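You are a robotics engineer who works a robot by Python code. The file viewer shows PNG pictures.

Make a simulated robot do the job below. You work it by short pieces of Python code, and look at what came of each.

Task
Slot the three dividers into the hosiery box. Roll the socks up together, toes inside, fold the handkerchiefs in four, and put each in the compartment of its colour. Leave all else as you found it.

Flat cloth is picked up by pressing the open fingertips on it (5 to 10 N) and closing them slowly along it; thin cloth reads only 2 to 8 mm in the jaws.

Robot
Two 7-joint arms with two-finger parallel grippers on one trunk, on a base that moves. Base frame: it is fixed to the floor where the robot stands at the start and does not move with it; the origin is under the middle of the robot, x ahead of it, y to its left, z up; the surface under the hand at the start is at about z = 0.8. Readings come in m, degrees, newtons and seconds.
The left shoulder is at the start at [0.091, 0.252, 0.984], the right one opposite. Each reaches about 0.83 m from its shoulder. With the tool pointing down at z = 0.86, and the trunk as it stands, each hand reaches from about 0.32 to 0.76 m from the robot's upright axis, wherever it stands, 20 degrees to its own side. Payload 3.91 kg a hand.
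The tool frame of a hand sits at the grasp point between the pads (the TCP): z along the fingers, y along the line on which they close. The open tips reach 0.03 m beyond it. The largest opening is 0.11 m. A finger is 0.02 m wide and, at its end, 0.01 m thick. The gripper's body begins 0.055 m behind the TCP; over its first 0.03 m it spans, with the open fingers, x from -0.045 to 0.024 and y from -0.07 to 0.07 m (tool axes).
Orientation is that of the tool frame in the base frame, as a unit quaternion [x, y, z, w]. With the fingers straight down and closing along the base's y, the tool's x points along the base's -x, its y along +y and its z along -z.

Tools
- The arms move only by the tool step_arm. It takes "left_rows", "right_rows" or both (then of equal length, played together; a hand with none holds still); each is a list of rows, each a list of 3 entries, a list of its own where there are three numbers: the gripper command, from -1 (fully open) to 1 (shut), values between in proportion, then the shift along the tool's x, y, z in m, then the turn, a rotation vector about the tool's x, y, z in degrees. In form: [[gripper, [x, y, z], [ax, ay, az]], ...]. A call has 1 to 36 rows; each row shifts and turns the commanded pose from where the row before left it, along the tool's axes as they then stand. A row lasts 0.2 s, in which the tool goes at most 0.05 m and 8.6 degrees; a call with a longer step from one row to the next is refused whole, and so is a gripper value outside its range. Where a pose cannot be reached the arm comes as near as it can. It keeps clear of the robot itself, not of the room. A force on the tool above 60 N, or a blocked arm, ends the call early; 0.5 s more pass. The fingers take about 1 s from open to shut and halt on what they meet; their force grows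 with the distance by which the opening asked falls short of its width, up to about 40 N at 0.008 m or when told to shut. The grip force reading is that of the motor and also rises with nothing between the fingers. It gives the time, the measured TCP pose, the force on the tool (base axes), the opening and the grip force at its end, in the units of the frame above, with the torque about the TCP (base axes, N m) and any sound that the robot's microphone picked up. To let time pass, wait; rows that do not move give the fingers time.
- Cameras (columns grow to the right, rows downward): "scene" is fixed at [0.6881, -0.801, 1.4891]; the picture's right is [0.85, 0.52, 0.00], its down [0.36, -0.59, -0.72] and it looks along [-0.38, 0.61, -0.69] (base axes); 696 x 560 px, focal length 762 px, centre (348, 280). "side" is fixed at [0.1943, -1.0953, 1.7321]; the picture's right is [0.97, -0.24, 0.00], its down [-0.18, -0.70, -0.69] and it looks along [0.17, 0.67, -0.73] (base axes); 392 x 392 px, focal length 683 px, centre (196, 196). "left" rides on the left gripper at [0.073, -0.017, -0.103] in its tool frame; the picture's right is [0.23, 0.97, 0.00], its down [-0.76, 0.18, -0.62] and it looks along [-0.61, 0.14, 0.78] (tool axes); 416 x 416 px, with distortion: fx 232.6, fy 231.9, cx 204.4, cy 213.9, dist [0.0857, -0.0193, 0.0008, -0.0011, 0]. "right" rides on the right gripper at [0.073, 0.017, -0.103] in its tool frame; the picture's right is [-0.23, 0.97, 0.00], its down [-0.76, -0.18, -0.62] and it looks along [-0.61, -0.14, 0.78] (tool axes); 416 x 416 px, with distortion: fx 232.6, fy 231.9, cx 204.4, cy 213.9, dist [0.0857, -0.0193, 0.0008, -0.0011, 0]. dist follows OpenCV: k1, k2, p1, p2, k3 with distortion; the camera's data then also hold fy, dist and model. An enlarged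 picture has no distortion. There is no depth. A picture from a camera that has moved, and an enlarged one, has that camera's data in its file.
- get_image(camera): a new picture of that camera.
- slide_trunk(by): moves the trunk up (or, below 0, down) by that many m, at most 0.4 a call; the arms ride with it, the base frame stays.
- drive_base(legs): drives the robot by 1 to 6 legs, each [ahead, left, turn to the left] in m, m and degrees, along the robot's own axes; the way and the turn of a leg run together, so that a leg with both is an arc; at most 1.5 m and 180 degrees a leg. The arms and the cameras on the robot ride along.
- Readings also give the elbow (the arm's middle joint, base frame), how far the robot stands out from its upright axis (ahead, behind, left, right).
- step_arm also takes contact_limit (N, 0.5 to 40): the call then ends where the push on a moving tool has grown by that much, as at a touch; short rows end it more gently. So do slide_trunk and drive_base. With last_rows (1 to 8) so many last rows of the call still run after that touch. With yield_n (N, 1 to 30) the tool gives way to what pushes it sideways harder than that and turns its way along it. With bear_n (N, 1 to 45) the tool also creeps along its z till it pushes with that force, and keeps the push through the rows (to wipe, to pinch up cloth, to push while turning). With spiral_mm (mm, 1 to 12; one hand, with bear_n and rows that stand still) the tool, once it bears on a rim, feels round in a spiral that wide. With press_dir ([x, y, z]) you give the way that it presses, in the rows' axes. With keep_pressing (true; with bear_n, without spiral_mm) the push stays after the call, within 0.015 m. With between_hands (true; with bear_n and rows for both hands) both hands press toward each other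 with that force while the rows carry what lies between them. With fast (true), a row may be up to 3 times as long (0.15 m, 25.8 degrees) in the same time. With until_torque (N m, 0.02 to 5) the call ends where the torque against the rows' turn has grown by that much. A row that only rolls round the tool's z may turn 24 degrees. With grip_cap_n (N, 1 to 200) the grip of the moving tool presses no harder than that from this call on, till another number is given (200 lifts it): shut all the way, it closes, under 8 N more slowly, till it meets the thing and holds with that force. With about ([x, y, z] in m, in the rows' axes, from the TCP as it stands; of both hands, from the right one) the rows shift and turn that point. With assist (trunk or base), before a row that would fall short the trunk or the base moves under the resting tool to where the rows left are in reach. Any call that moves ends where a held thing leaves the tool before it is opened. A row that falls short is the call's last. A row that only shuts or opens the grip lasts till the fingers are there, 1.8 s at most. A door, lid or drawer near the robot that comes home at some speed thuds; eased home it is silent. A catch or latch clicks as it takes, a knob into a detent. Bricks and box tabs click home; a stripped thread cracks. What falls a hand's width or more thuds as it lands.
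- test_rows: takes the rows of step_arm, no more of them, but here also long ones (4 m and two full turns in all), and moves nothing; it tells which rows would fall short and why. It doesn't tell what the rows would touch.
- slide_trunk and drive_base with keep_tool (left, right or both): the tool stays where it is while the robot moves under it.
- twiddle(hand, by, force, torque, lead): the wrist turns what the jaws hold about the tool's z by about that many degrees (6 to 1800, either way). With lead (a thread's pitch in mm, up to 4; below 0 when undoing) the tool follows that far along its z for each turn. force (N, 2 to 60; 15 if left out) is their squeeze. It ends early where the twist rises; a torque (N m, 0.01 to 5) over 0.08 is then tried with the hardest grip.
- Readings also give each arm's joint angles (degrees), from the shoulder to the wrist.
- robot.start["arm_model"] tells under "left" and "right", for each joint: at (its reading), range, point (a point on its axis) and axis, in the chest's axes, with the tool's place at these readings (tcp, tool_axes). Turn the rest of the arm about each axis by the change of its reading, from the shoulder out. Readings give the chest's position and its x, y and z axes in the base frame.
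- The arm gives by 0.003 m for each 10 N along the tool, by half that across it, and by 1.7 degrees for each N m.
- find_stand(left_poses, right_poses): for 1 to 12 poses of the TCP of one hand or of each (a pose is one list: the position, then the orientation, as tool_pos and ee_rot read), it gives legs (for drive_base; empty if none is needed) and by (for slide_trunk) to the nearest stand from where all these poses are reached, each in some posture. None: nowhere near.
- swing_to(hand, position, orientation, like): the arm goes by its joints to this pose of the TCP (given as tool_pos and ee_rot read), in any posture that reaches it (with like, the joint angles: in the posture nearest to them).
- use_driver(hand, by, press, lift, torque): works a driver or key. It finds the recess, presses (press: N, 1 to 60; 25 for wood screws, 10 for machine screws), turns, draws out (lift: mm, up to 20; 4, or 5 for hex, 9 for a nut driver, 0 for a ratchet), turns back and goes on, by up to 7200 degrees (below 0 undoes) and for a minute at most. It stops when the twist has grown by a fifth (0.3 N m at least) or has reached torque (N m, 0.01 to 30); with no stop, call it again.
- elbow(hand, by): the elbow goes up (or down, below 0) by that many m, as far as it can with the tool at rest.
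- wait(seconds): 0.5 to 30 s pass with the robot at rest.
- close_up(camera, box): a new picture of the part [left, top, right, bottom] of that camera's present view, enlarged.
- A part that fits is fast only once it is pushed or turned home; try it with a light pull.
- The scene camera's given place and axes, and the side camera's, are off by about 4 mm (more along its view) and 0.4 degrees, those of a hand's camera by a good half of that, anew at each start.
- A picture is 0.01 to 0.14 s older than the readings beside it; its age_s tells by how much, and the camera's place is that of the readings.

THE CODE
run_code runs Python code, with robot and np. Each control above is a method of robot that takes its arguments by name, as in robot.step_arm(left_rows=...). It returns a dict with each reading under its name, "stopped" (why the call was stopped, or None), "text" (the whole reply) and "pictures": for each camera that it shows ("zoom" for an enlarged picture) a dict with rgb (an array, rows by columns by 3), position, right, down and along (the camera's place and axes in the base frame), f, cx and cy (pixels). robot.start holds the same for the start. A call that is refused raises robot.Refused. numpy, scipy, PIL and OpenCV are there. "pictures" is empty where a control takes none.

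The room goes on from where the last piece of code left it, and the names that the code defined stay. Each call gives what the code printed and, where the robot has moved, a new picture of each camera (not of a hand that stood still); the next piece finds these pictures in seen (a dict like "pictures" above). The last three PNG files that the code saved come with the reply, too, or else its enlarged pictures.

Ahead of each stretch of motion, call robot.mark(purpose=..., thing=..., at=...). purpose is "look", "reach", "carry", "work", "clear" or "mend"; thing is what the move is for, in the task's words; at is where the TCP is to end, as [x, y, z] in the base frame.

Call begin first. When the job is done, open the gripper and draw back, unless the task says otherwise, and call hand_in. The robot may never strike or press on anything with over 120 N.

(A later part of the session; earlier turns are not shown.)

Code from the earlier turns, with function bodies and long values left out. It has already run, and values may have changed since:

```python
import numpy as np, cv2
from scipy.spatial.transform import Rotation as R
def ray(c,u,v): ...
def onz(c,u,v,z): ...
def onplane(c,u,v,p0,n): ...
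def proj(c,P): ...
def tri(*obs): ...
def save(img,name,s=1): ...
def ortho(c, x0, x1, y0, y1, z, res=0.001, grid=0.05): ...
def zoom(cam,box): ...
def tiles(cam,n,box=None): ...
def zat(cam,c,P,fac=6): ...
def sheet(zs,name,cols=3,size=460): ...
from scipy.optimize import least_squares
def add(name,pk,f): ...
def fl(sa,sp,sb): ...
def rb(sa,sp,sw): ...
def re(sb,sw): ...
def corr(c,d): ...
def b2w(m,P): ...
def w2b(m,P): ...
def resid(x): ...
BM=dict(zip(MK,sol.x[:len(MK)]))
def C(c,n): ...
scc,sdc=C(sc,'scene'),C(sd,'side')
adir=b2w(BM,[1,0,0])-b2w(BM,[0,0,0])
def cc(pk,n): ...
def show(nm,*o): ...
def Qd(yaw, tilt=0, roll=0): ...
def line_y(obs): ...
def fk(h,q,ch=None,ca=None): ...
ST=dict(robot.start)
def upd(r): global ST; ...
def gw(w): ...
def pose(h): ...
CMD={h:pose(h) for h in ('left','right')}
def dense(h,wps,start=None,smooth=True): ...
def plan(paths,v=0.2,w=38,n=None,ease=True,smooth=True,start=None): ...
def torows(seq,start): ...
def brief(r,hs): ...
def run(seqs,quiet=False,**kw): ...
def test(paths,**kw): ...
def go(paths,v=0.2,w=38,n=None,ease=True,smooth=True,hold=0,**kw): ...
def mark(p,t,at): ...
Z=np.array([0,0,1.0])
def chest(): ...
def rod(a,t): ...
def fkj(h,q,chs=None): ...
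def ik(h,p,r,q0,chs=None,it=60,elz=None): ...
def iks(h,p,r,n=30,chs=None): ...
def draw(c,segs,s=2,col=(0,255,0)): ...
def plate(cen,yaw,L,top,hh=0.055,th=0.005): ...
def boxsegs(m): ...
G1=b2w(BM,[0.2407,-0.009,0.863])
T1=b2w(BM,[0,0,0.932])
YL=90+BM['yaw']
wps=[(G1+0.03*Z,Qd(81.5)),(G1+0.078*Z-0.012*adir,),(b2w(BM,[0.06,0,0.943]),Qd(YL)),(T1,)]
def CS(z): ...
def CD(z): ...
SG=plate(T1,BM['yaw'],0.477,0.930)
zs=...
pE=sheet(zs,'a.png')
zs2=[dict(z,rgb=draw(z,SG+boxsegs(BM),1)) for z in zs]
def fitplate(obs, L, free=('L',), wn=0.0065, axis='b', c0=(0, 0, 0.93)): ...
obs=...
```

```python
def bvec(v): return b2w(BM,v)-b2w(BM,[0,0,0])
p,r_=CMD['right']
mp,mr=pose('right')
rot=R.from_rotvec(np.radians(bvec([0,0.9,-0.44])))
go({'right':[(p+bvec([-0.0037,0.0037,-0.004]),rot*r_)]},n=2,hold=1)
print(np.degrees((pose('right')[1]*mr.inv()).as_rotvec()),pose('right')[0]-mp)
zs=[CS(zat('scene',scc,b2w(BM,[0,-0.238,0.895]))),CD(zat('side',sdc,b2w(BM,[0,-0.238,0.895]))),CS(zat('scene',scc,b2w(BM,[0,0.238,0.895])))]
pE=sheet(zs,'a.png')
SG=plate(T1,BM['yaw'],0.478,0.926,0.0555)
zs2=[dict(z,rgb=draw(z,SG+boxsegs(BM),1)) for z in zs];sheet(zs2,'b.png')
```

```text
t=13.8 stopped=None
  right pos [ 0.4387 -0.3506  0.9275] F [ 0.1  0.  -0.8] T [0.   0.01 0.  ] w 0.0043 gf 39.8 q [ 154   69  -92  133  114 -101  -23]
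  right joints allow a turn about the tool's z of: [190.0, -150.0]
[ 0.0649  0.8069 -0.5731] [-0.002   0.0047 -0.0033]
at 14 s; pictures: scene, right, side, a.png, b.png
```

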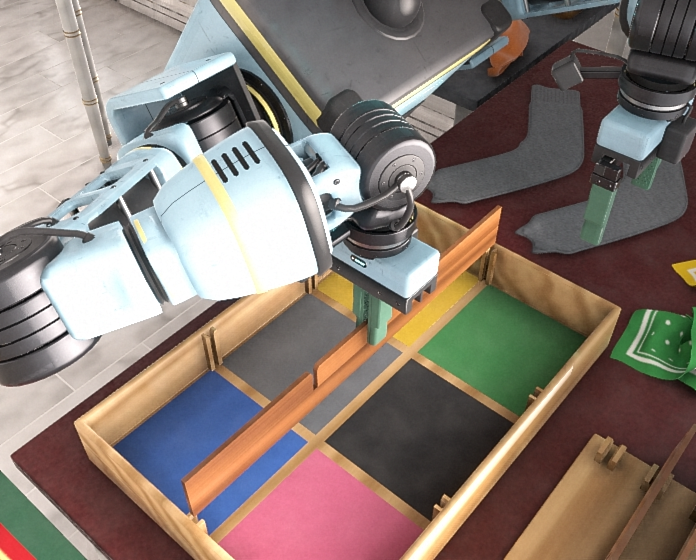

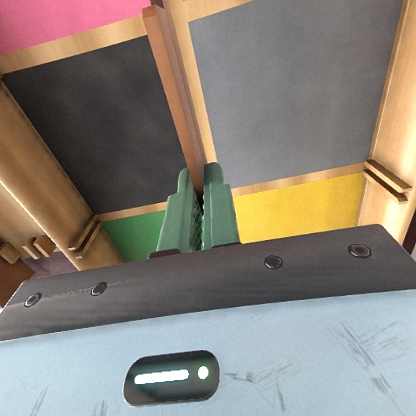

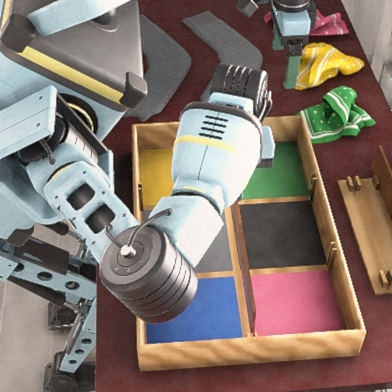

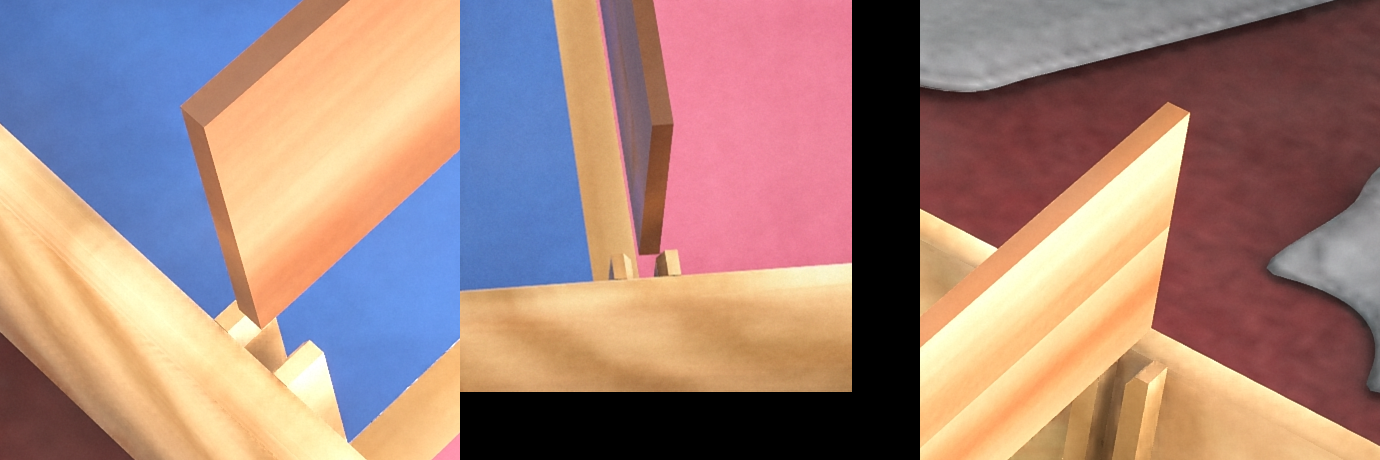

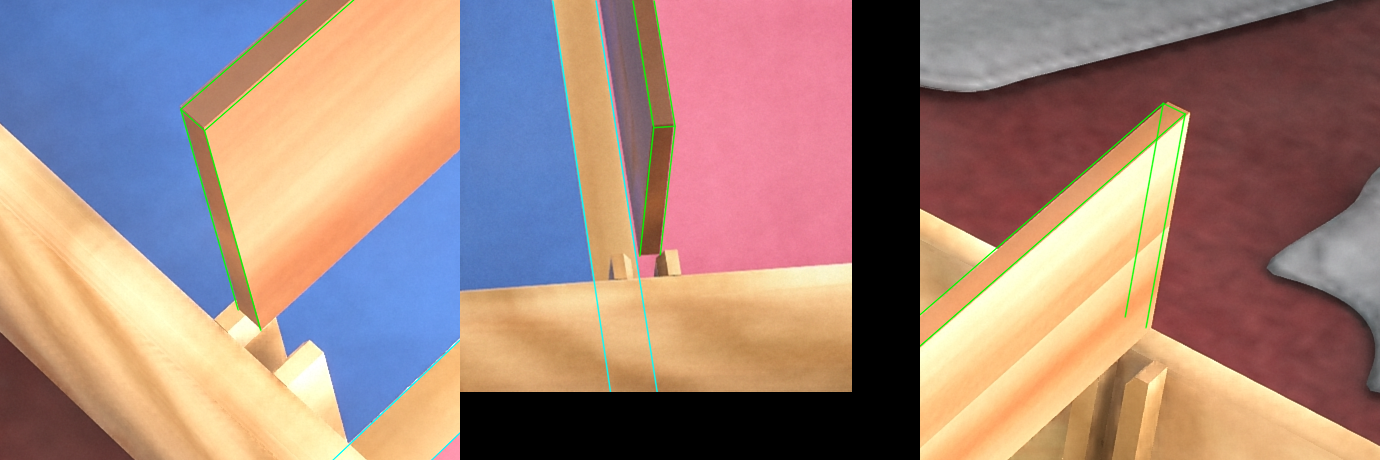

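```python
p,r_=CMD['right']
r=go({'right':[(p-0.069*Z,)]},n=14,ease=False,contact_limit=7)
```

```text
t=17.3 stopped=stopped in row 14 (right hand): the force on the tool changed by as much as was asked; the commanded pose now lies on the row's line, as far along as the tool got
  right pos [ 0.4381 -0.3502  0.8622] F [-0.2  0.3  0.2] T [-0.03  0.04  0.03] w 0.0043 gf 39.8 q [148  71 -98 138 104 -94 -23]
  right joints allow a turn about the tool's z of: [190.0, -150.0] | stopped in row 14 (right hand): the force on the tool changed by as much as was asked; the commanded pose now lies on the row's line, as far along as the tool got
at 17 s; pictures: scene, right, side
```

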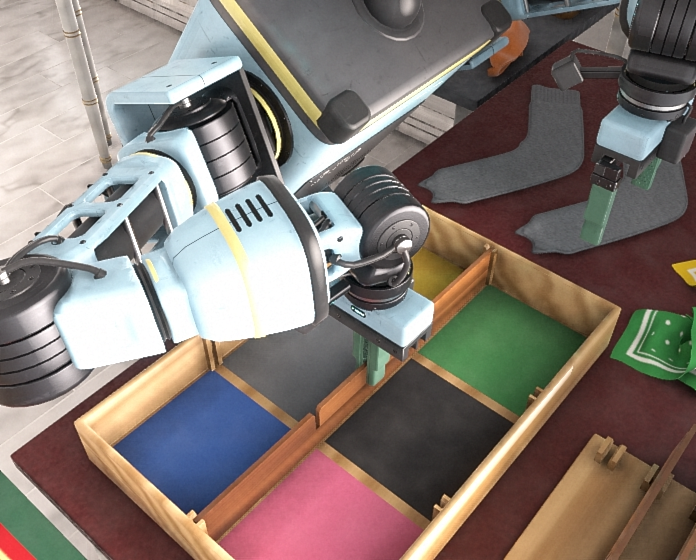

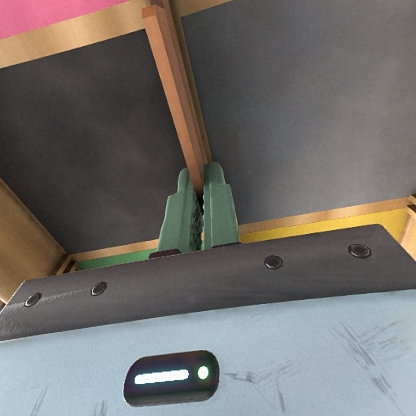

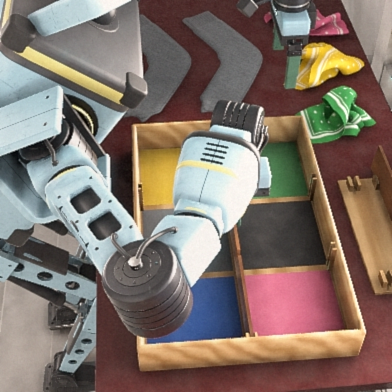

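```python
SG=plate(T1,BM['yaw'],0.478,0.8603,0.0555)
zs=[CS(zat('scene',scc,b2w(BM,[0,-0.238,0.85]))),CD(zat('side',sdc,b2w(BM,[0,-0.238,0.85]))),CS(zat('scene',scc,b2w(BM,[0,0.238,0.85])))]
sheet([dict(z,rgb=draw(z,SG+boxsegs(BM),1)) for z in zs],'b.png')
G2=b2w(BM,[0.2900,-0.008+0.03,0.863])
p,r_=CMD['right']
wps=[(p+0.06*Z,None,gw(0.03)),(b2w(BM,[0.07,0.005,0.94]),),(G2+0.07*Z-0.03*adir,Qd(81.5)),(G2+0.05*Z,)]
print(test({'right':wps+[(G2,),(G2+0.075*Z,),(b2w(BM,[0.03,0.081,0.94]),Qd(-9.25)),(b2w(BM,[0.03,0.081,0.86]),)]}))
```

```text
every row is in reach
at 17 s; pictures: scene, side, b.png
```

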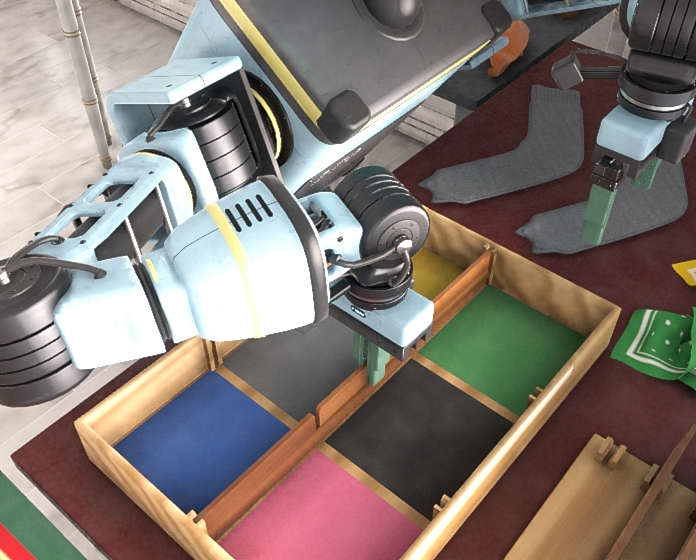

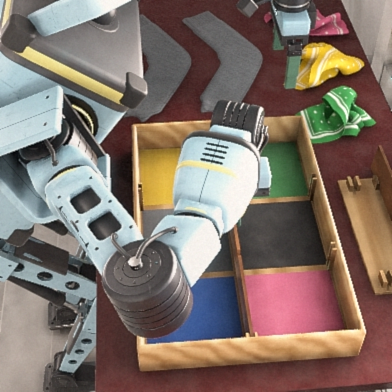

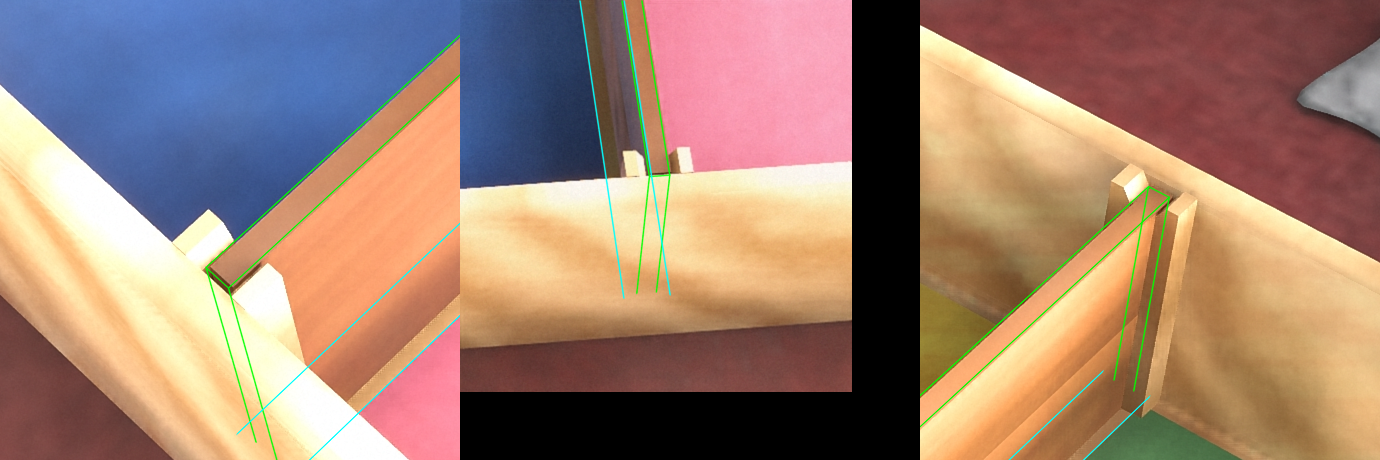

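```python
p,r_=CMD['right']
mark('clear','long divider',p+0.06*Z)
run({'right':[(p,r_,gw(0.03))]},quiet=True)
mark('reach','first short divider',G2)
go({'right':[(p+0.05*Z,None),(b2w(BM,[0.07,0.005,0.935]),),(G2+0.065*Z-0.03*adir,Qd(81.5)),(G2+0.04*Z,),(G2,)]},v=0.2)
```

```text
t=20.9 stopped=None
  right pos [ 0.7319 -0.3812  0.8619] F [0.3 0.2 0. ] T [-0.03  0.04  0.  ] w 0.0303 gf 0.1 q [138  32 -98  64  99 -92 -59]
  right joints allow a turn about the tool's z of: [230.0, -110.0]
at 21 s; pictures: scene, right, side
```

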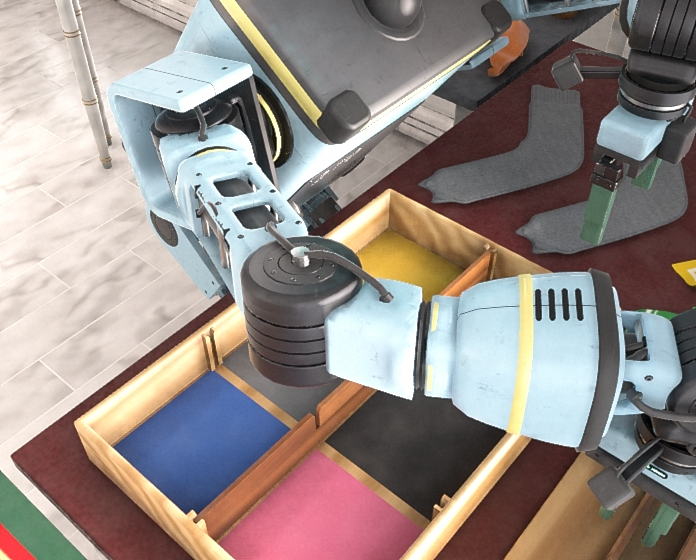

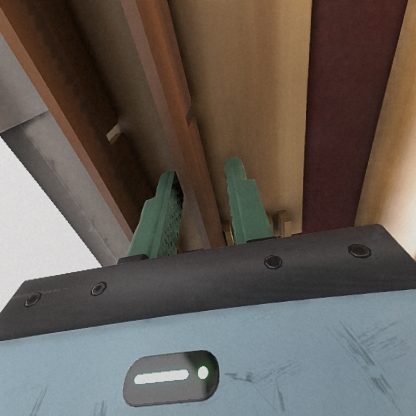

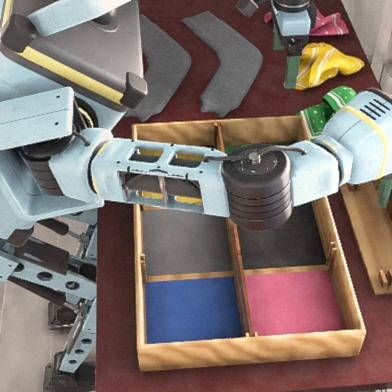

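```python
z=zoom('right',[90,0,290,200])
p,r_=pose('right')
save(draw(z,plate(p,-8.5,0.3,0.8595),2),'a.png')
```

```text
at 21 s; pictures: a.png
```

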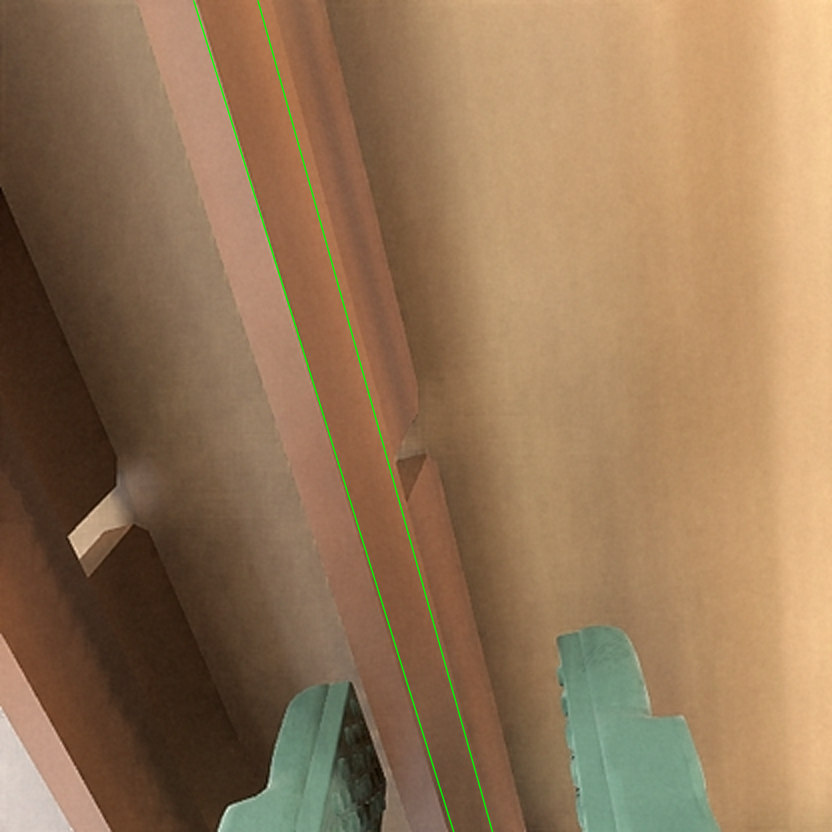

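```python
def totool(h,P):
    p,r_=pose(h);return r_.inv().apply(np.array(P)-p)
p,r_=pose('right');zt=r_.apply([0,0,1])
for uv in [(350,683),(558,637)]:
    print(totool('right',onplane(z,uv[0]/2,uv[1]/2,p+0.03*zt,zt)))
for uv in [(139,0),(197,0),(400,760),(440,790)]:
    print('div',totool('right',onplane(z,uv[0]/2,uv[1]/2,p+0.003*zt,zt)))
print(ST['right_grip_width'])
```

```text
[ 0.0083 -0.0162  0.03  ]
[0.0086 0.0154 0.03  ]
div [ 0.084  -0.0072  0.003 ]
div [ 0.083  -0.0027  0.003 ]
div [ 0.0097 -0.0064  0.003 ]
div [ 0.0041 -0.0026  0.003 ]
0.0303
at 21 s; pictures: none, as the robot has not moved
```

```python
p,r_=CMD['right'];G2b=p+r_.apply([0,-0.0043,0])
run({'right':[(G2b,r_,gw(0.018)),(G2b,r_,1.0),(G2b,r_,1.0)]})
T2=b2w(BM,[0.03-0.002,0.081+0.003,0.931])
mark('carry','first short divider',T2-0.069*Z)
wps=[(G2b+0.03*Z,),(G2b+0.078*Z-0.012*adir,),(b2w(BM,[0.09,0.06,0.945]),Qd(20)),(T2+0.004*Z,Qd(BM['yaw'])),(T2,)]
if 0.003<ST['right_grip_width']<0.006: go({'right':wps},v=0.16)
```

```text
t=21.8 stopped=None
  right pos [ 0.7354 -0.3813  0.8618] F [ 0.1 -0.3  0. ] T [ 0.01  0.02 -0.02] w 0.0043 gf 40.0 q [138  32 -98  62  99 -93 -60]
  right joints allow a turn about the tool's z of: [230.0, -110.0]
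t=25.6 stopped=None
  right pos [ 0.4831 -0.2789  0.9306] F [ 0.1  0.  -0.6] T [-0.01 -0.01  0.  ] w 0.0043 gf 40.3 q [153  53 -92 127 114 -95  75]
  right joints allow a turn about the tool's z of: [100.0, -250.0]
at 26 s; pictures: scene, right, side
```

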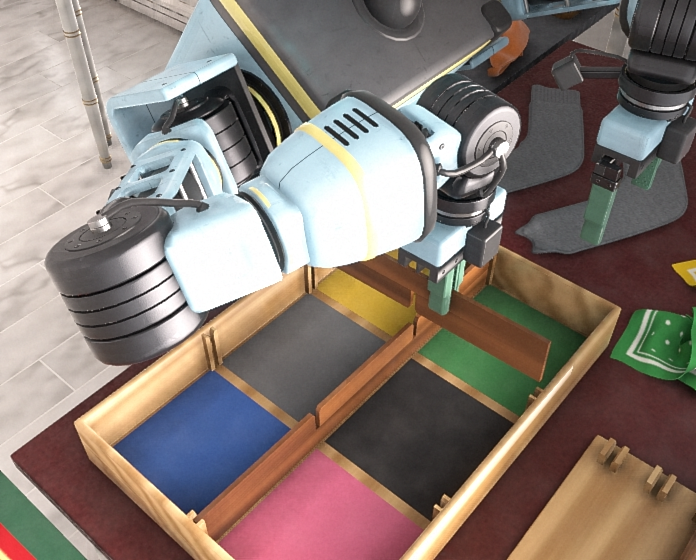

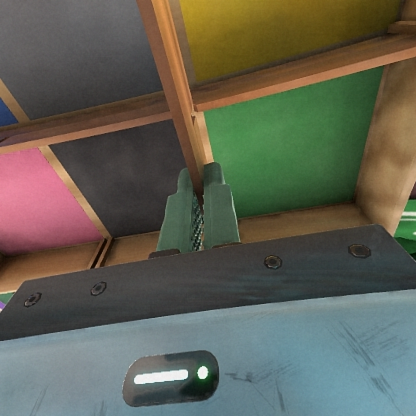

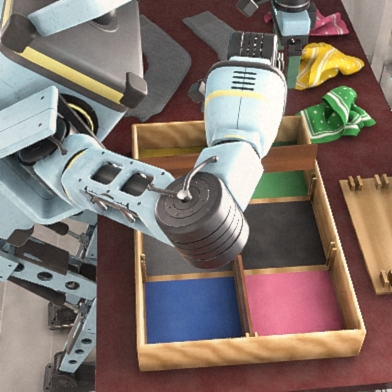

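```python
SG=plate(b2w(BM,[0,0.081,0]),BM['yaw']+90,0.318,0.930,0.0555)
zs=[CS(zat('scene',scc,b2w(BM,[0.159,0.081,0.895]))),CD(zat('side',sdc,b2w(BM,[0.159,0.081,0.895]))),CS(zat('scene',scc,b2w(BM,[0,0.081,0.885]))),CS(zat('scene',scc,b2w(BM,[-0.159,0.081,0.88]))),CD(zat('side',sdc,b2w(BM,[-0.159,0.081,0.895]))),zoom('right',[140,60,230,150])]
pE=sheet(zs,'a.png')
sheet([dict(z,rgb=draw(z,SG+boxsegs(BM),1)) for z in zs],'b.png')
```

```text
at 26 s; pictures: a.png, b.png
```

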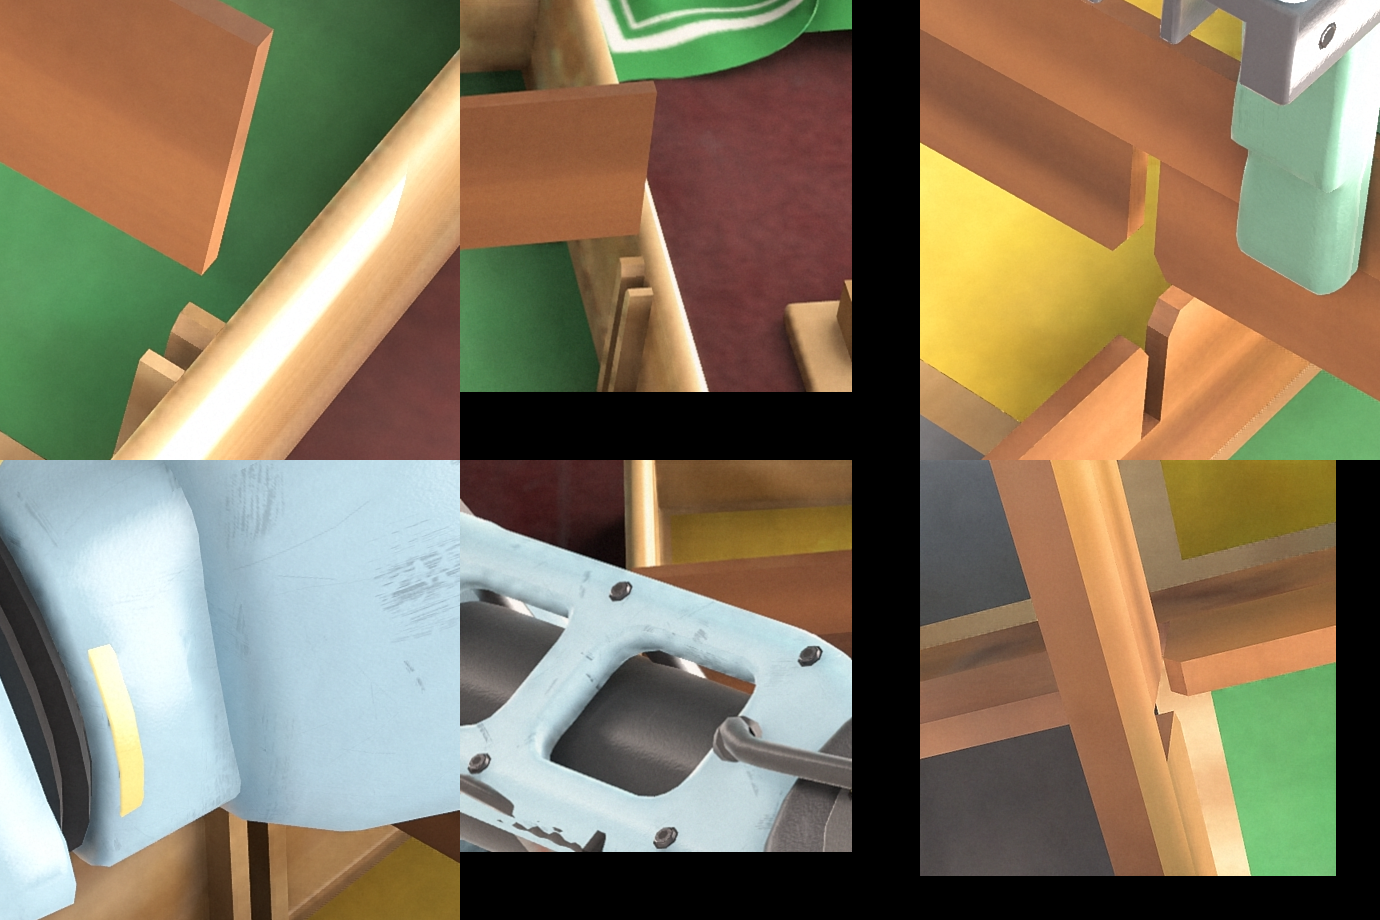

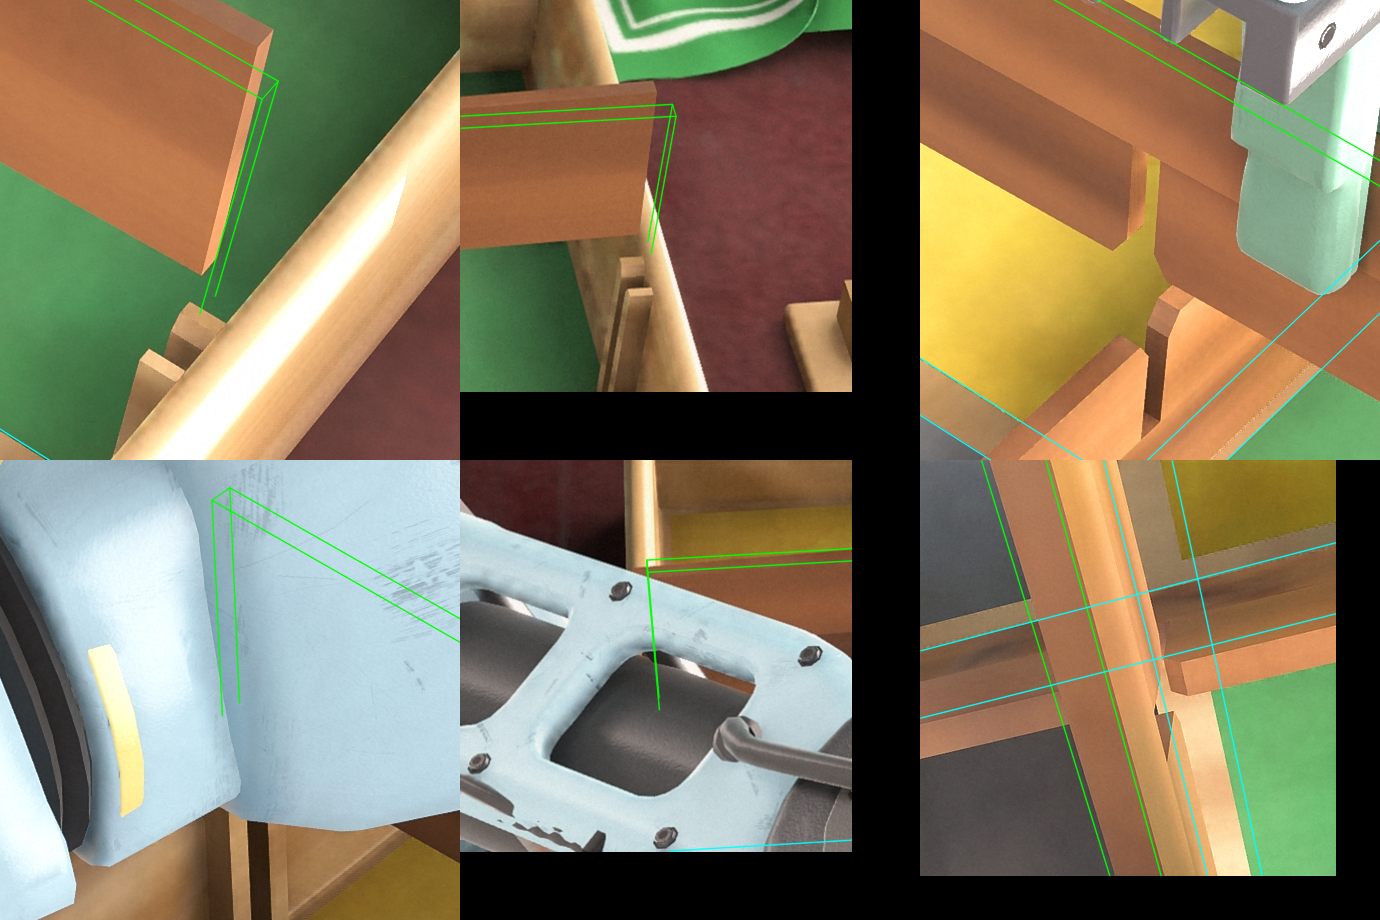

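```python
obs=[(pE(257,49),-1,1,0),(pE(273,31),1,1,0),(pE(202,275),-1,1,1),(pE(217,257),1,1,1),(pE(657,93),-1,1,0),(pE(653,81),1,1,0),(pE(639,234),-1,1,1),
(pE(1114,250),-1,(0,-1),1),(pE(1164,281),-1,(0,1),1),(pE(633,567),1,-1,0)]
xf=fitplate(obs,0.318,axis='a',c0=(0,0.081,0.93),wn=0.0062)
print(np.degrees((pose('right')[1]*Qd(BM['yaw']).inv()).as_rotvec()))
def plate6(x,axis='a'):
    Rm=R.from_rotvec(np.radians(x[3:6]));f=lambda t,l,bt:b2w(BM,x[:3]+Rm.apply([l*x[6]/2,t*0.0025,-bt*x[7]]))
    sg=[]
    for s in (-1,1):
        for bt in (0,1): sg+=[(f(s,-1,bt),f(s,1,bt)),(f(-1,s,bt),f(1,s,bt))]
        for t in (-1,1): sg.append((f(t,s,0),f(t,s,1)))
    return sg
sheet([dict(z,rgb=draw(z,plate6(xf),1)) for z in zs],'b.png')
```

```text
centre [-0.0044  0.0848  0.9294] rot [-0.6621 -1.6433  0.5187] L,h,wn [0.3176 0.0561 0.0059] 
 sd [0.0002 0.0007 0.0007 0.706  0.1931 0.2005 0.0004 0.0007 0.0002] 
 res [ 0.6 -0.6  0.3 -0.5 -0.5 -0.2 -0.3 -0.   0.6  0.7  0.9  1.1 -0.2  0.9 -0.3  0.7  0.9 -1.4 -0.3  0.8]
[0.3611 0.2007 0.1889]
at 26 s; pictures: b.png
```

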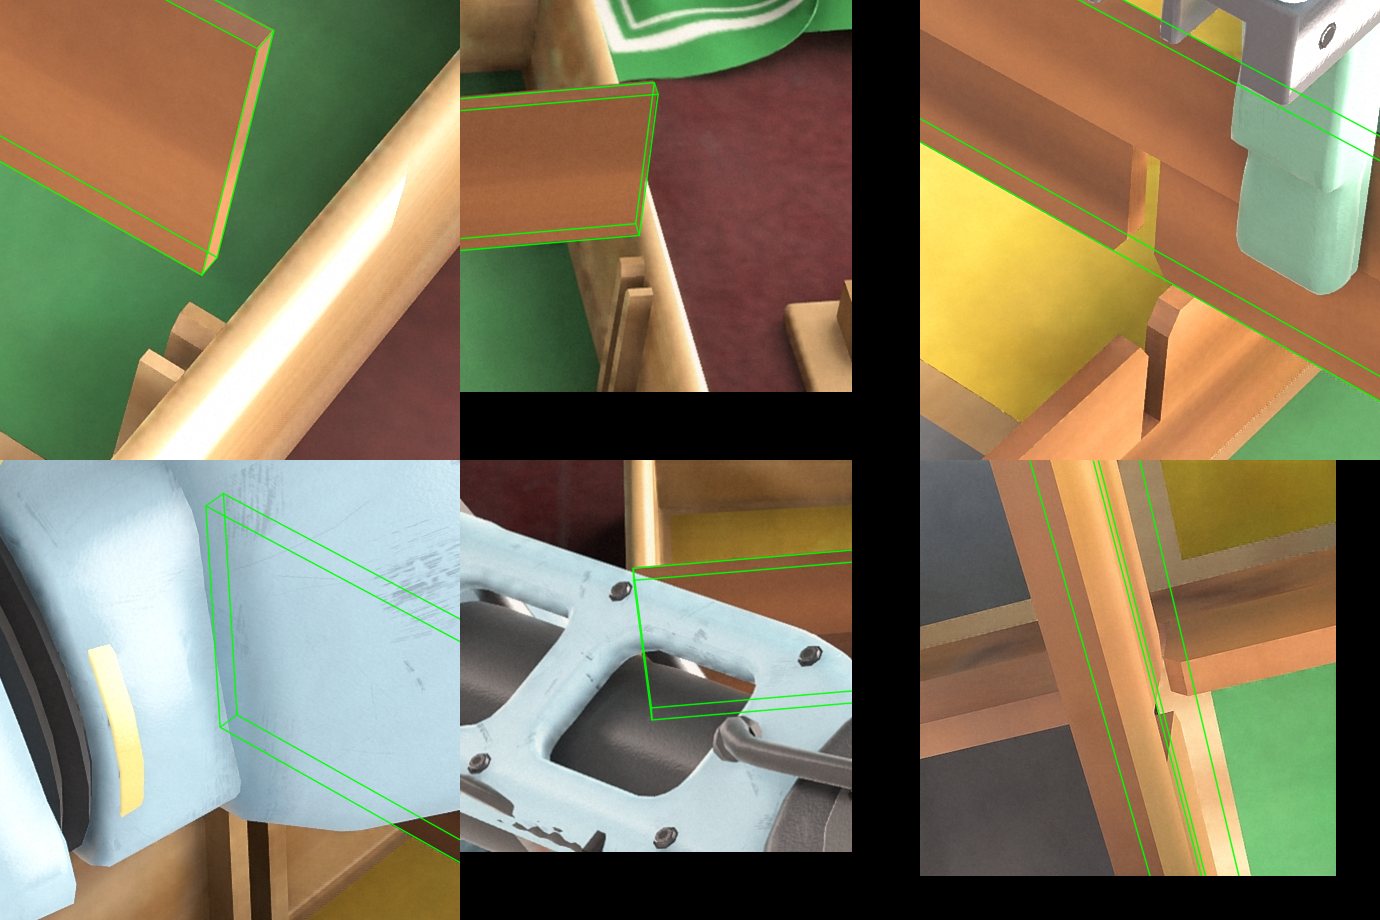

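```python
def correct(xf,bt,dz):
    p,r_=CMD['right'];mp,mr=pose('right')
    rot=R.from_rotvec(-np.radians(bvec(xf[3:6])))
    cen=b2w(BM,xf[:3]);goal=b2w(BM,[0,bt,xf[2]+dz])
    newp=goal+rot.apply(mp-cen)
    go({'right':[(p+(newp-mp),rot*r_)]},n=2,hold=1)
    d=pose('right')[0]-mp;rr=pose('right')[1]*mr.inv()
    cen2=pose('right')[0]+rr.apply(cen-mp)
    print('pred centre',w2b(BM,cen2),'pred rot',xf[3:6]+w2b(BM,b2w(BM,[0,0,0])+np.degrees(rr.as_rotvec())))
correct(xf,0.081,-0.003)
SG=plate(b2w(BM,[0,0.081,0]),BM['yaw']+90,0.3178,0.9264,0.0558)
zs=[CS(zat('scene',scc,b2w(BM,[0.159,0.081,0.895]))),CD(zat('side',sdc,b2w(BM,[0.159,0.081,0.895]))),CS(zat('scene',scc,b2w(BM,[0,0.081,0.885]))),CS(zat('scene',scc,b2w(BM,[-0.159,0.081,0.88]))),CD(zat('side',sdc,b2w(BM,[-0.159,0.081,0.895])))]
pE=sheet([dict(z,rgb=draw(z,SG,1)) for z in zs],'b.png')
```

```text
t=26.3 stopped=None
  right pos [ 0.486  -0.2834  0.9265] F [ 0.2  0.2 -0.6] T [-0.04  0.01  0.  ] w 0.0043 gf 40.4 q [152  53 -92 126 114 -95  74]
  right joints allow a turn about the tool's z of: [100.0, -250.0]
pred centre [-0.0008  0.0813  0.9262] pred rot [-0.2058 -0.2231 -0.2871]
at 26 s; pictures: scene, right, side, b.png
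```

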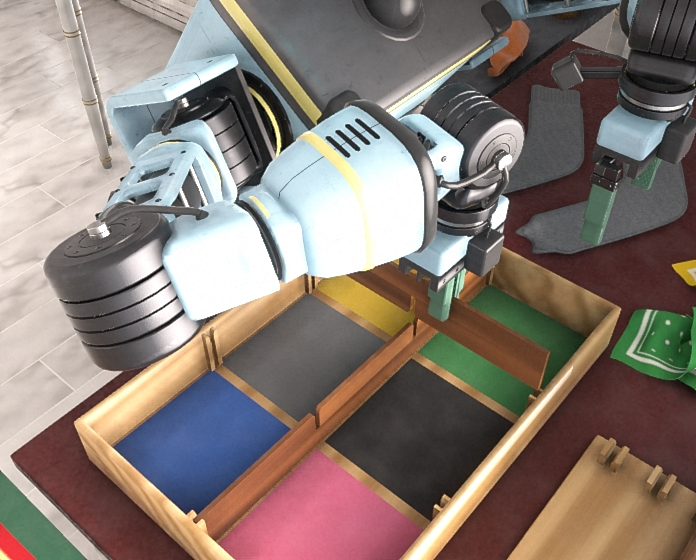

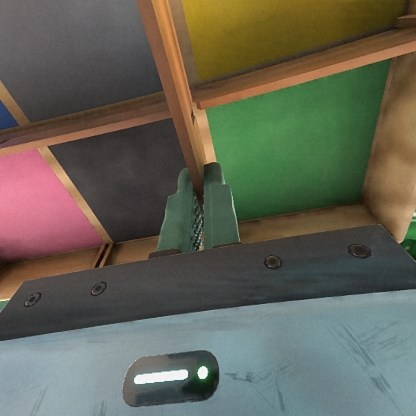

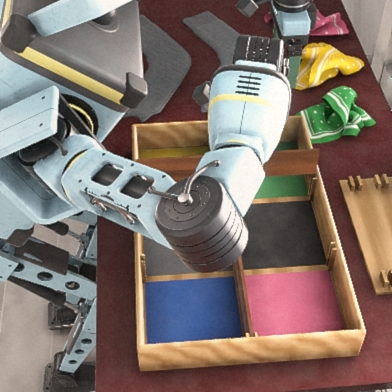

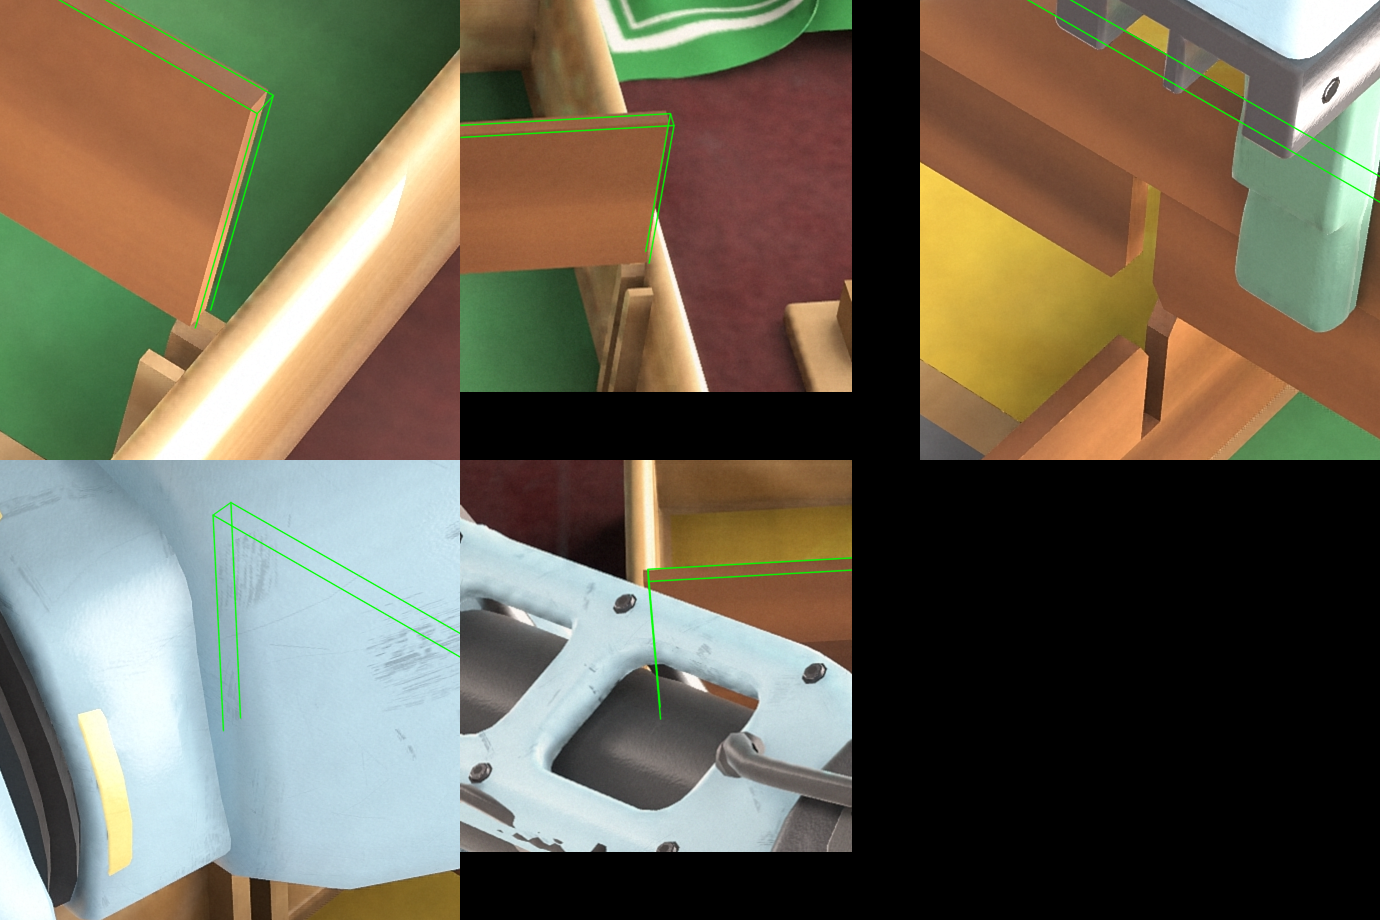

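```python
p,r_=CMD['right']
sq=[(p+0.001*adir-0.002*Z,r_,1.0)]+[(p+0.001*adir-(0.002+0.0048*(i+1))*Z,r_,1.0) for i in range(14)]
r=run({'right':sq},contact_limit=7)
SG=plate(b2w(BM,[0,0.081,0]),BM['yaw']+90,0.3178,0.8603,0.0558)
zs=[CS(zat('scene',scc,b2w(BM,[0.159,0.081,0.85]))),CD(zat('side',sdc,b2w(BM,[0.159,0.081,0.85]))),CS(zat('scene',scc,b2w(BM,[0,0.081,0.85])))]
pE=sheet([dict(z,rgb=draw(z,SG,1)) for z in zs],'b.png')
```

```text
t=30.1 stopped=stopped in row 15 (right hand): the force on the tool changed by as much as was asked; the commanded pose now lies on the row's line, as far along as the tool got
  right pos [ 0.487  -0.2837  0.8618] F [0.7 0.1 0.7] T [0.   0.17 0.02] w 0.0043 gf 40.2 q [145  54 -97 129 105 -89  75]
  right joints allow a turn about the tool's z of: [100.0, -250.0] | stopped in row 15 (right hand): the force on the tool changed by as much as was asked; the commanded pose now lies on the row's line, as far along as the tool got
at 30 s; pictures: scene, right, side, b.png
```

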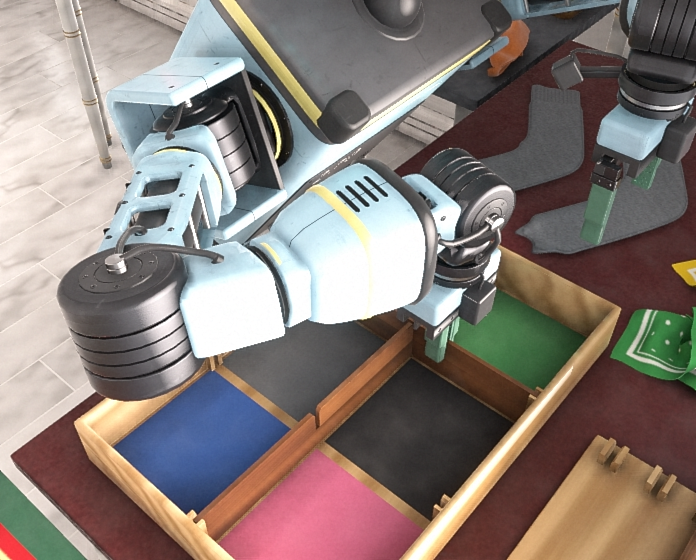

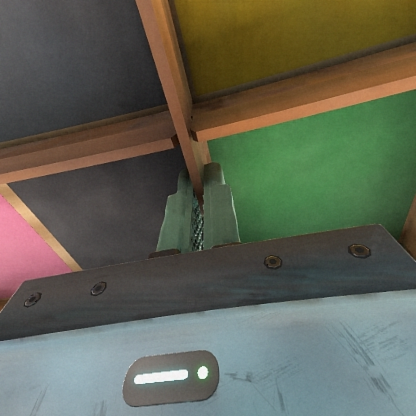

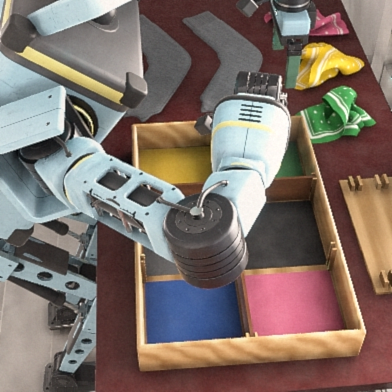

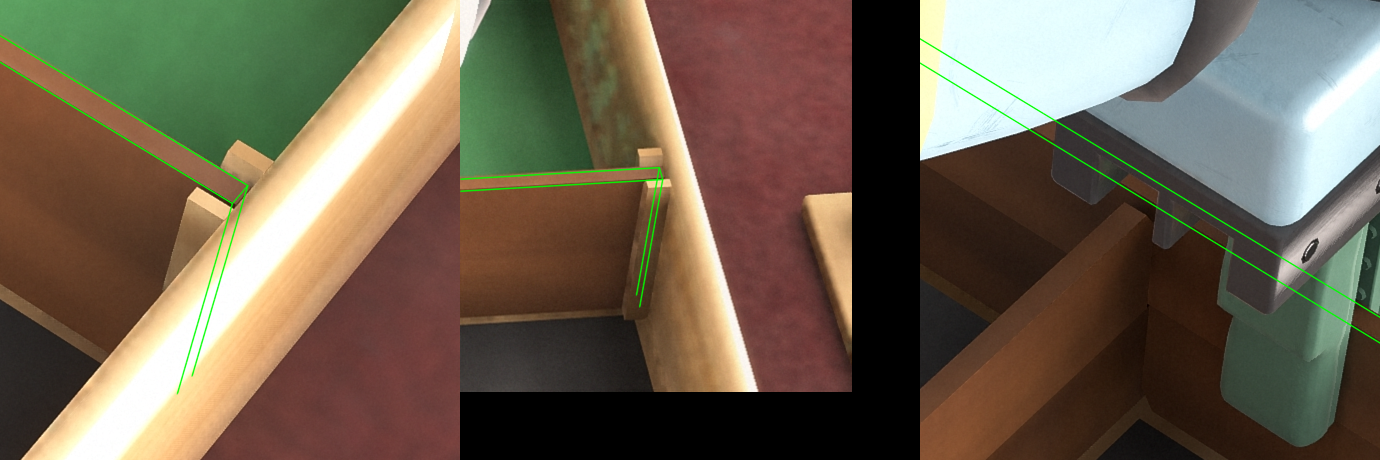

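```python
p,r_=CMD['right']
mark('clear','first short divider',p+0.06*Z)
run({'right':[(p,r_,gw(0.03))]},quiet=True)
G3=b2w(BM,[0.344,-0.007+0.03,0.862])
wps=[(p+0.05*Z,None),(b2w(BM,[0.08,0.07,0.93]),Qd(10)),(G3+0.055*Z-0.03*adir,Qd(81.5)),(G3+0.04*Z,)]
print(test({'right':wps+[(G3,),(G3+0.02*Z,),(G3+0.075*Z-0.03*adir,),(b2w(BM,[0.03,-0.081,0.94]),Qd(-9.25)),(b2w(BM,[0.03,-0.081,0.86]),)]}))
mark('reach','second short divider',G3)
go({'right':wps},v=0.2)
z=zoom('right',[90,0,290,200])
p,r_=pose('right')
save(draw(z,plate(p,-8.5,0.3,0.8595),2),'a.png')
```

```text
every row is in reach
t=34.4 stopped=None
  right pos [ 0.784  -0.3876  0.9035] F [ 0.2  0.2 -0.1] T [-0.02  0.02 -0.01] w 0.0303 gf 0.0 q [137  17 -91  30  94 -99 -76]
  right joints allow a turn about the tool's z of: [250.0, -90.0]
at 34 s; pictures: scene, right, side, a.png
```

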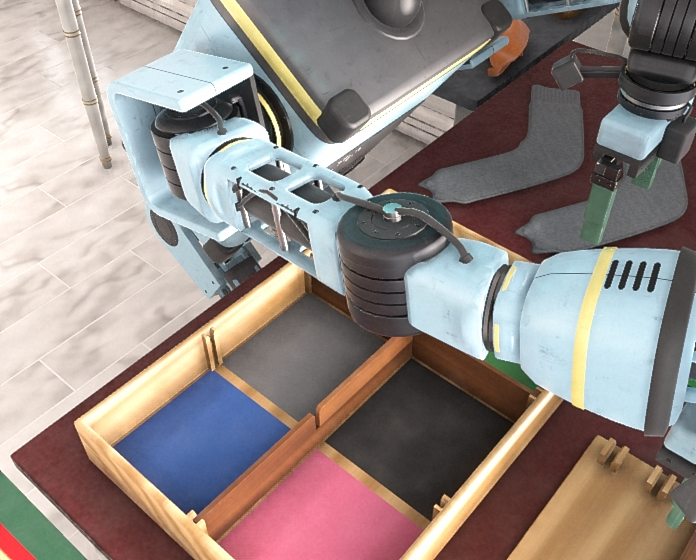

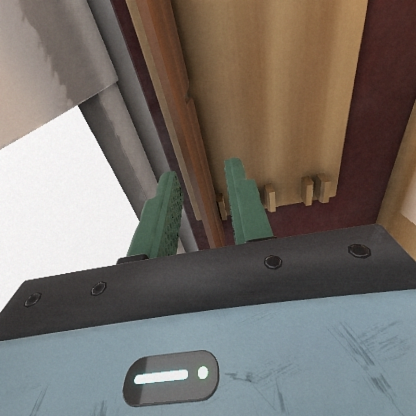

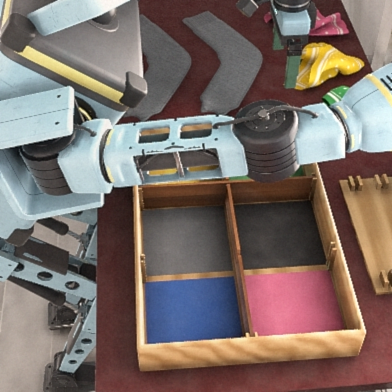

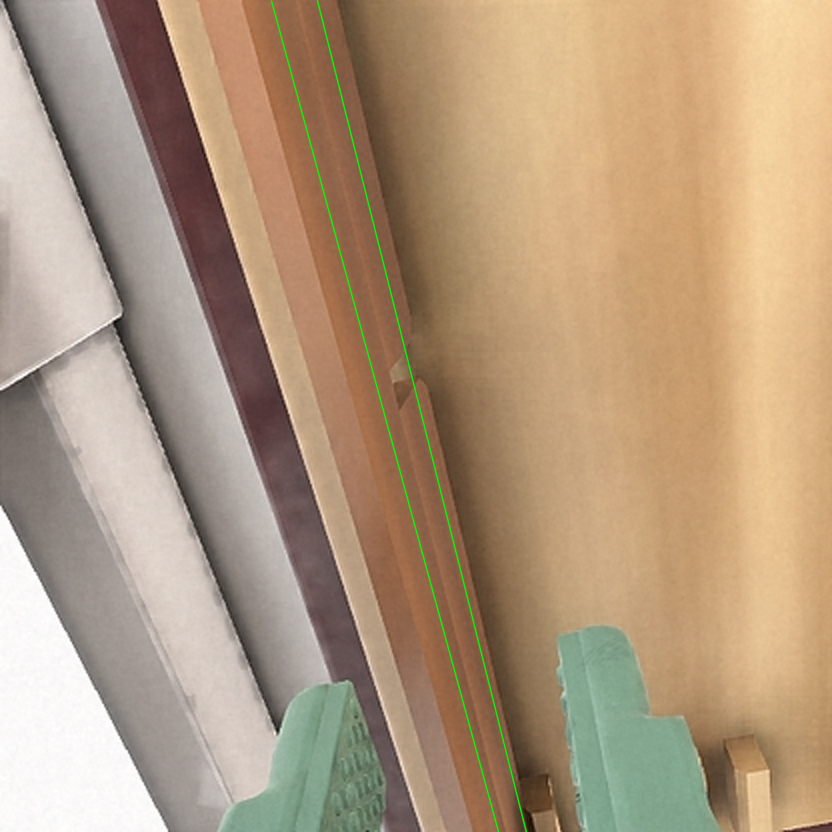

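```python
p,r_=pose('right');zt=r_.apply([0,0,1])
ys=[totool('right',onz(z,uv[0]/2,uv[1]/2,0.8595)) for uv in [(199,0),(245,0),(443,830),(471,830)]];print(ys)
dy=np.mean([y[1] for y in ys])+0.0004
G3b=p+r_.apply([0,dy,0]);G3b[2]=0.862
wps=[(G3b+0.03*Z,),(G3b,)]
t=test({'right':wps+[(G3b+0.025*Z,),(G3b+0.075*Z-0.03*adir,)]});print(t)
if t.startswith('every'):
    go({'right':wps},v=0.1)
    run({'right':[(G3b,CMD['right'][1],1.0)]*2})
```

```text
[array([ 0.0871, -0.0103,  0.0435]), array([ 0.0859, -0.0053,  0.0435]), array([-0.0312, -0.0123,  0.0442]), array([-0.0324, -0.0073,  0.0442])]
every row is in reach
t=35.7 stopped=None
  right pos [ 0.7921 -0.3887  0.8636] F [0.2 0.  0.1] T [ 0.    0.02 -0.01] w 0.0303 gf 0.1 q [133  16 -90  28  92 -96 -77]
  right joints allow a turn about the tool's z of: [250.0, -90.0]
t=36.7 stopped=None
  right pos [ 0.7923 -0.3886  0.864 ] F [ 0.2 -0.1  0.6] T [ 0.    0.   -0.09] w 0.0042 gf 39.6 q [133  15 -90  28  92 -96 -78]
  right joints allow a turn about the tool's z of: [250.0, -90.0]
at 37 s; pictures: scene, right, side
```

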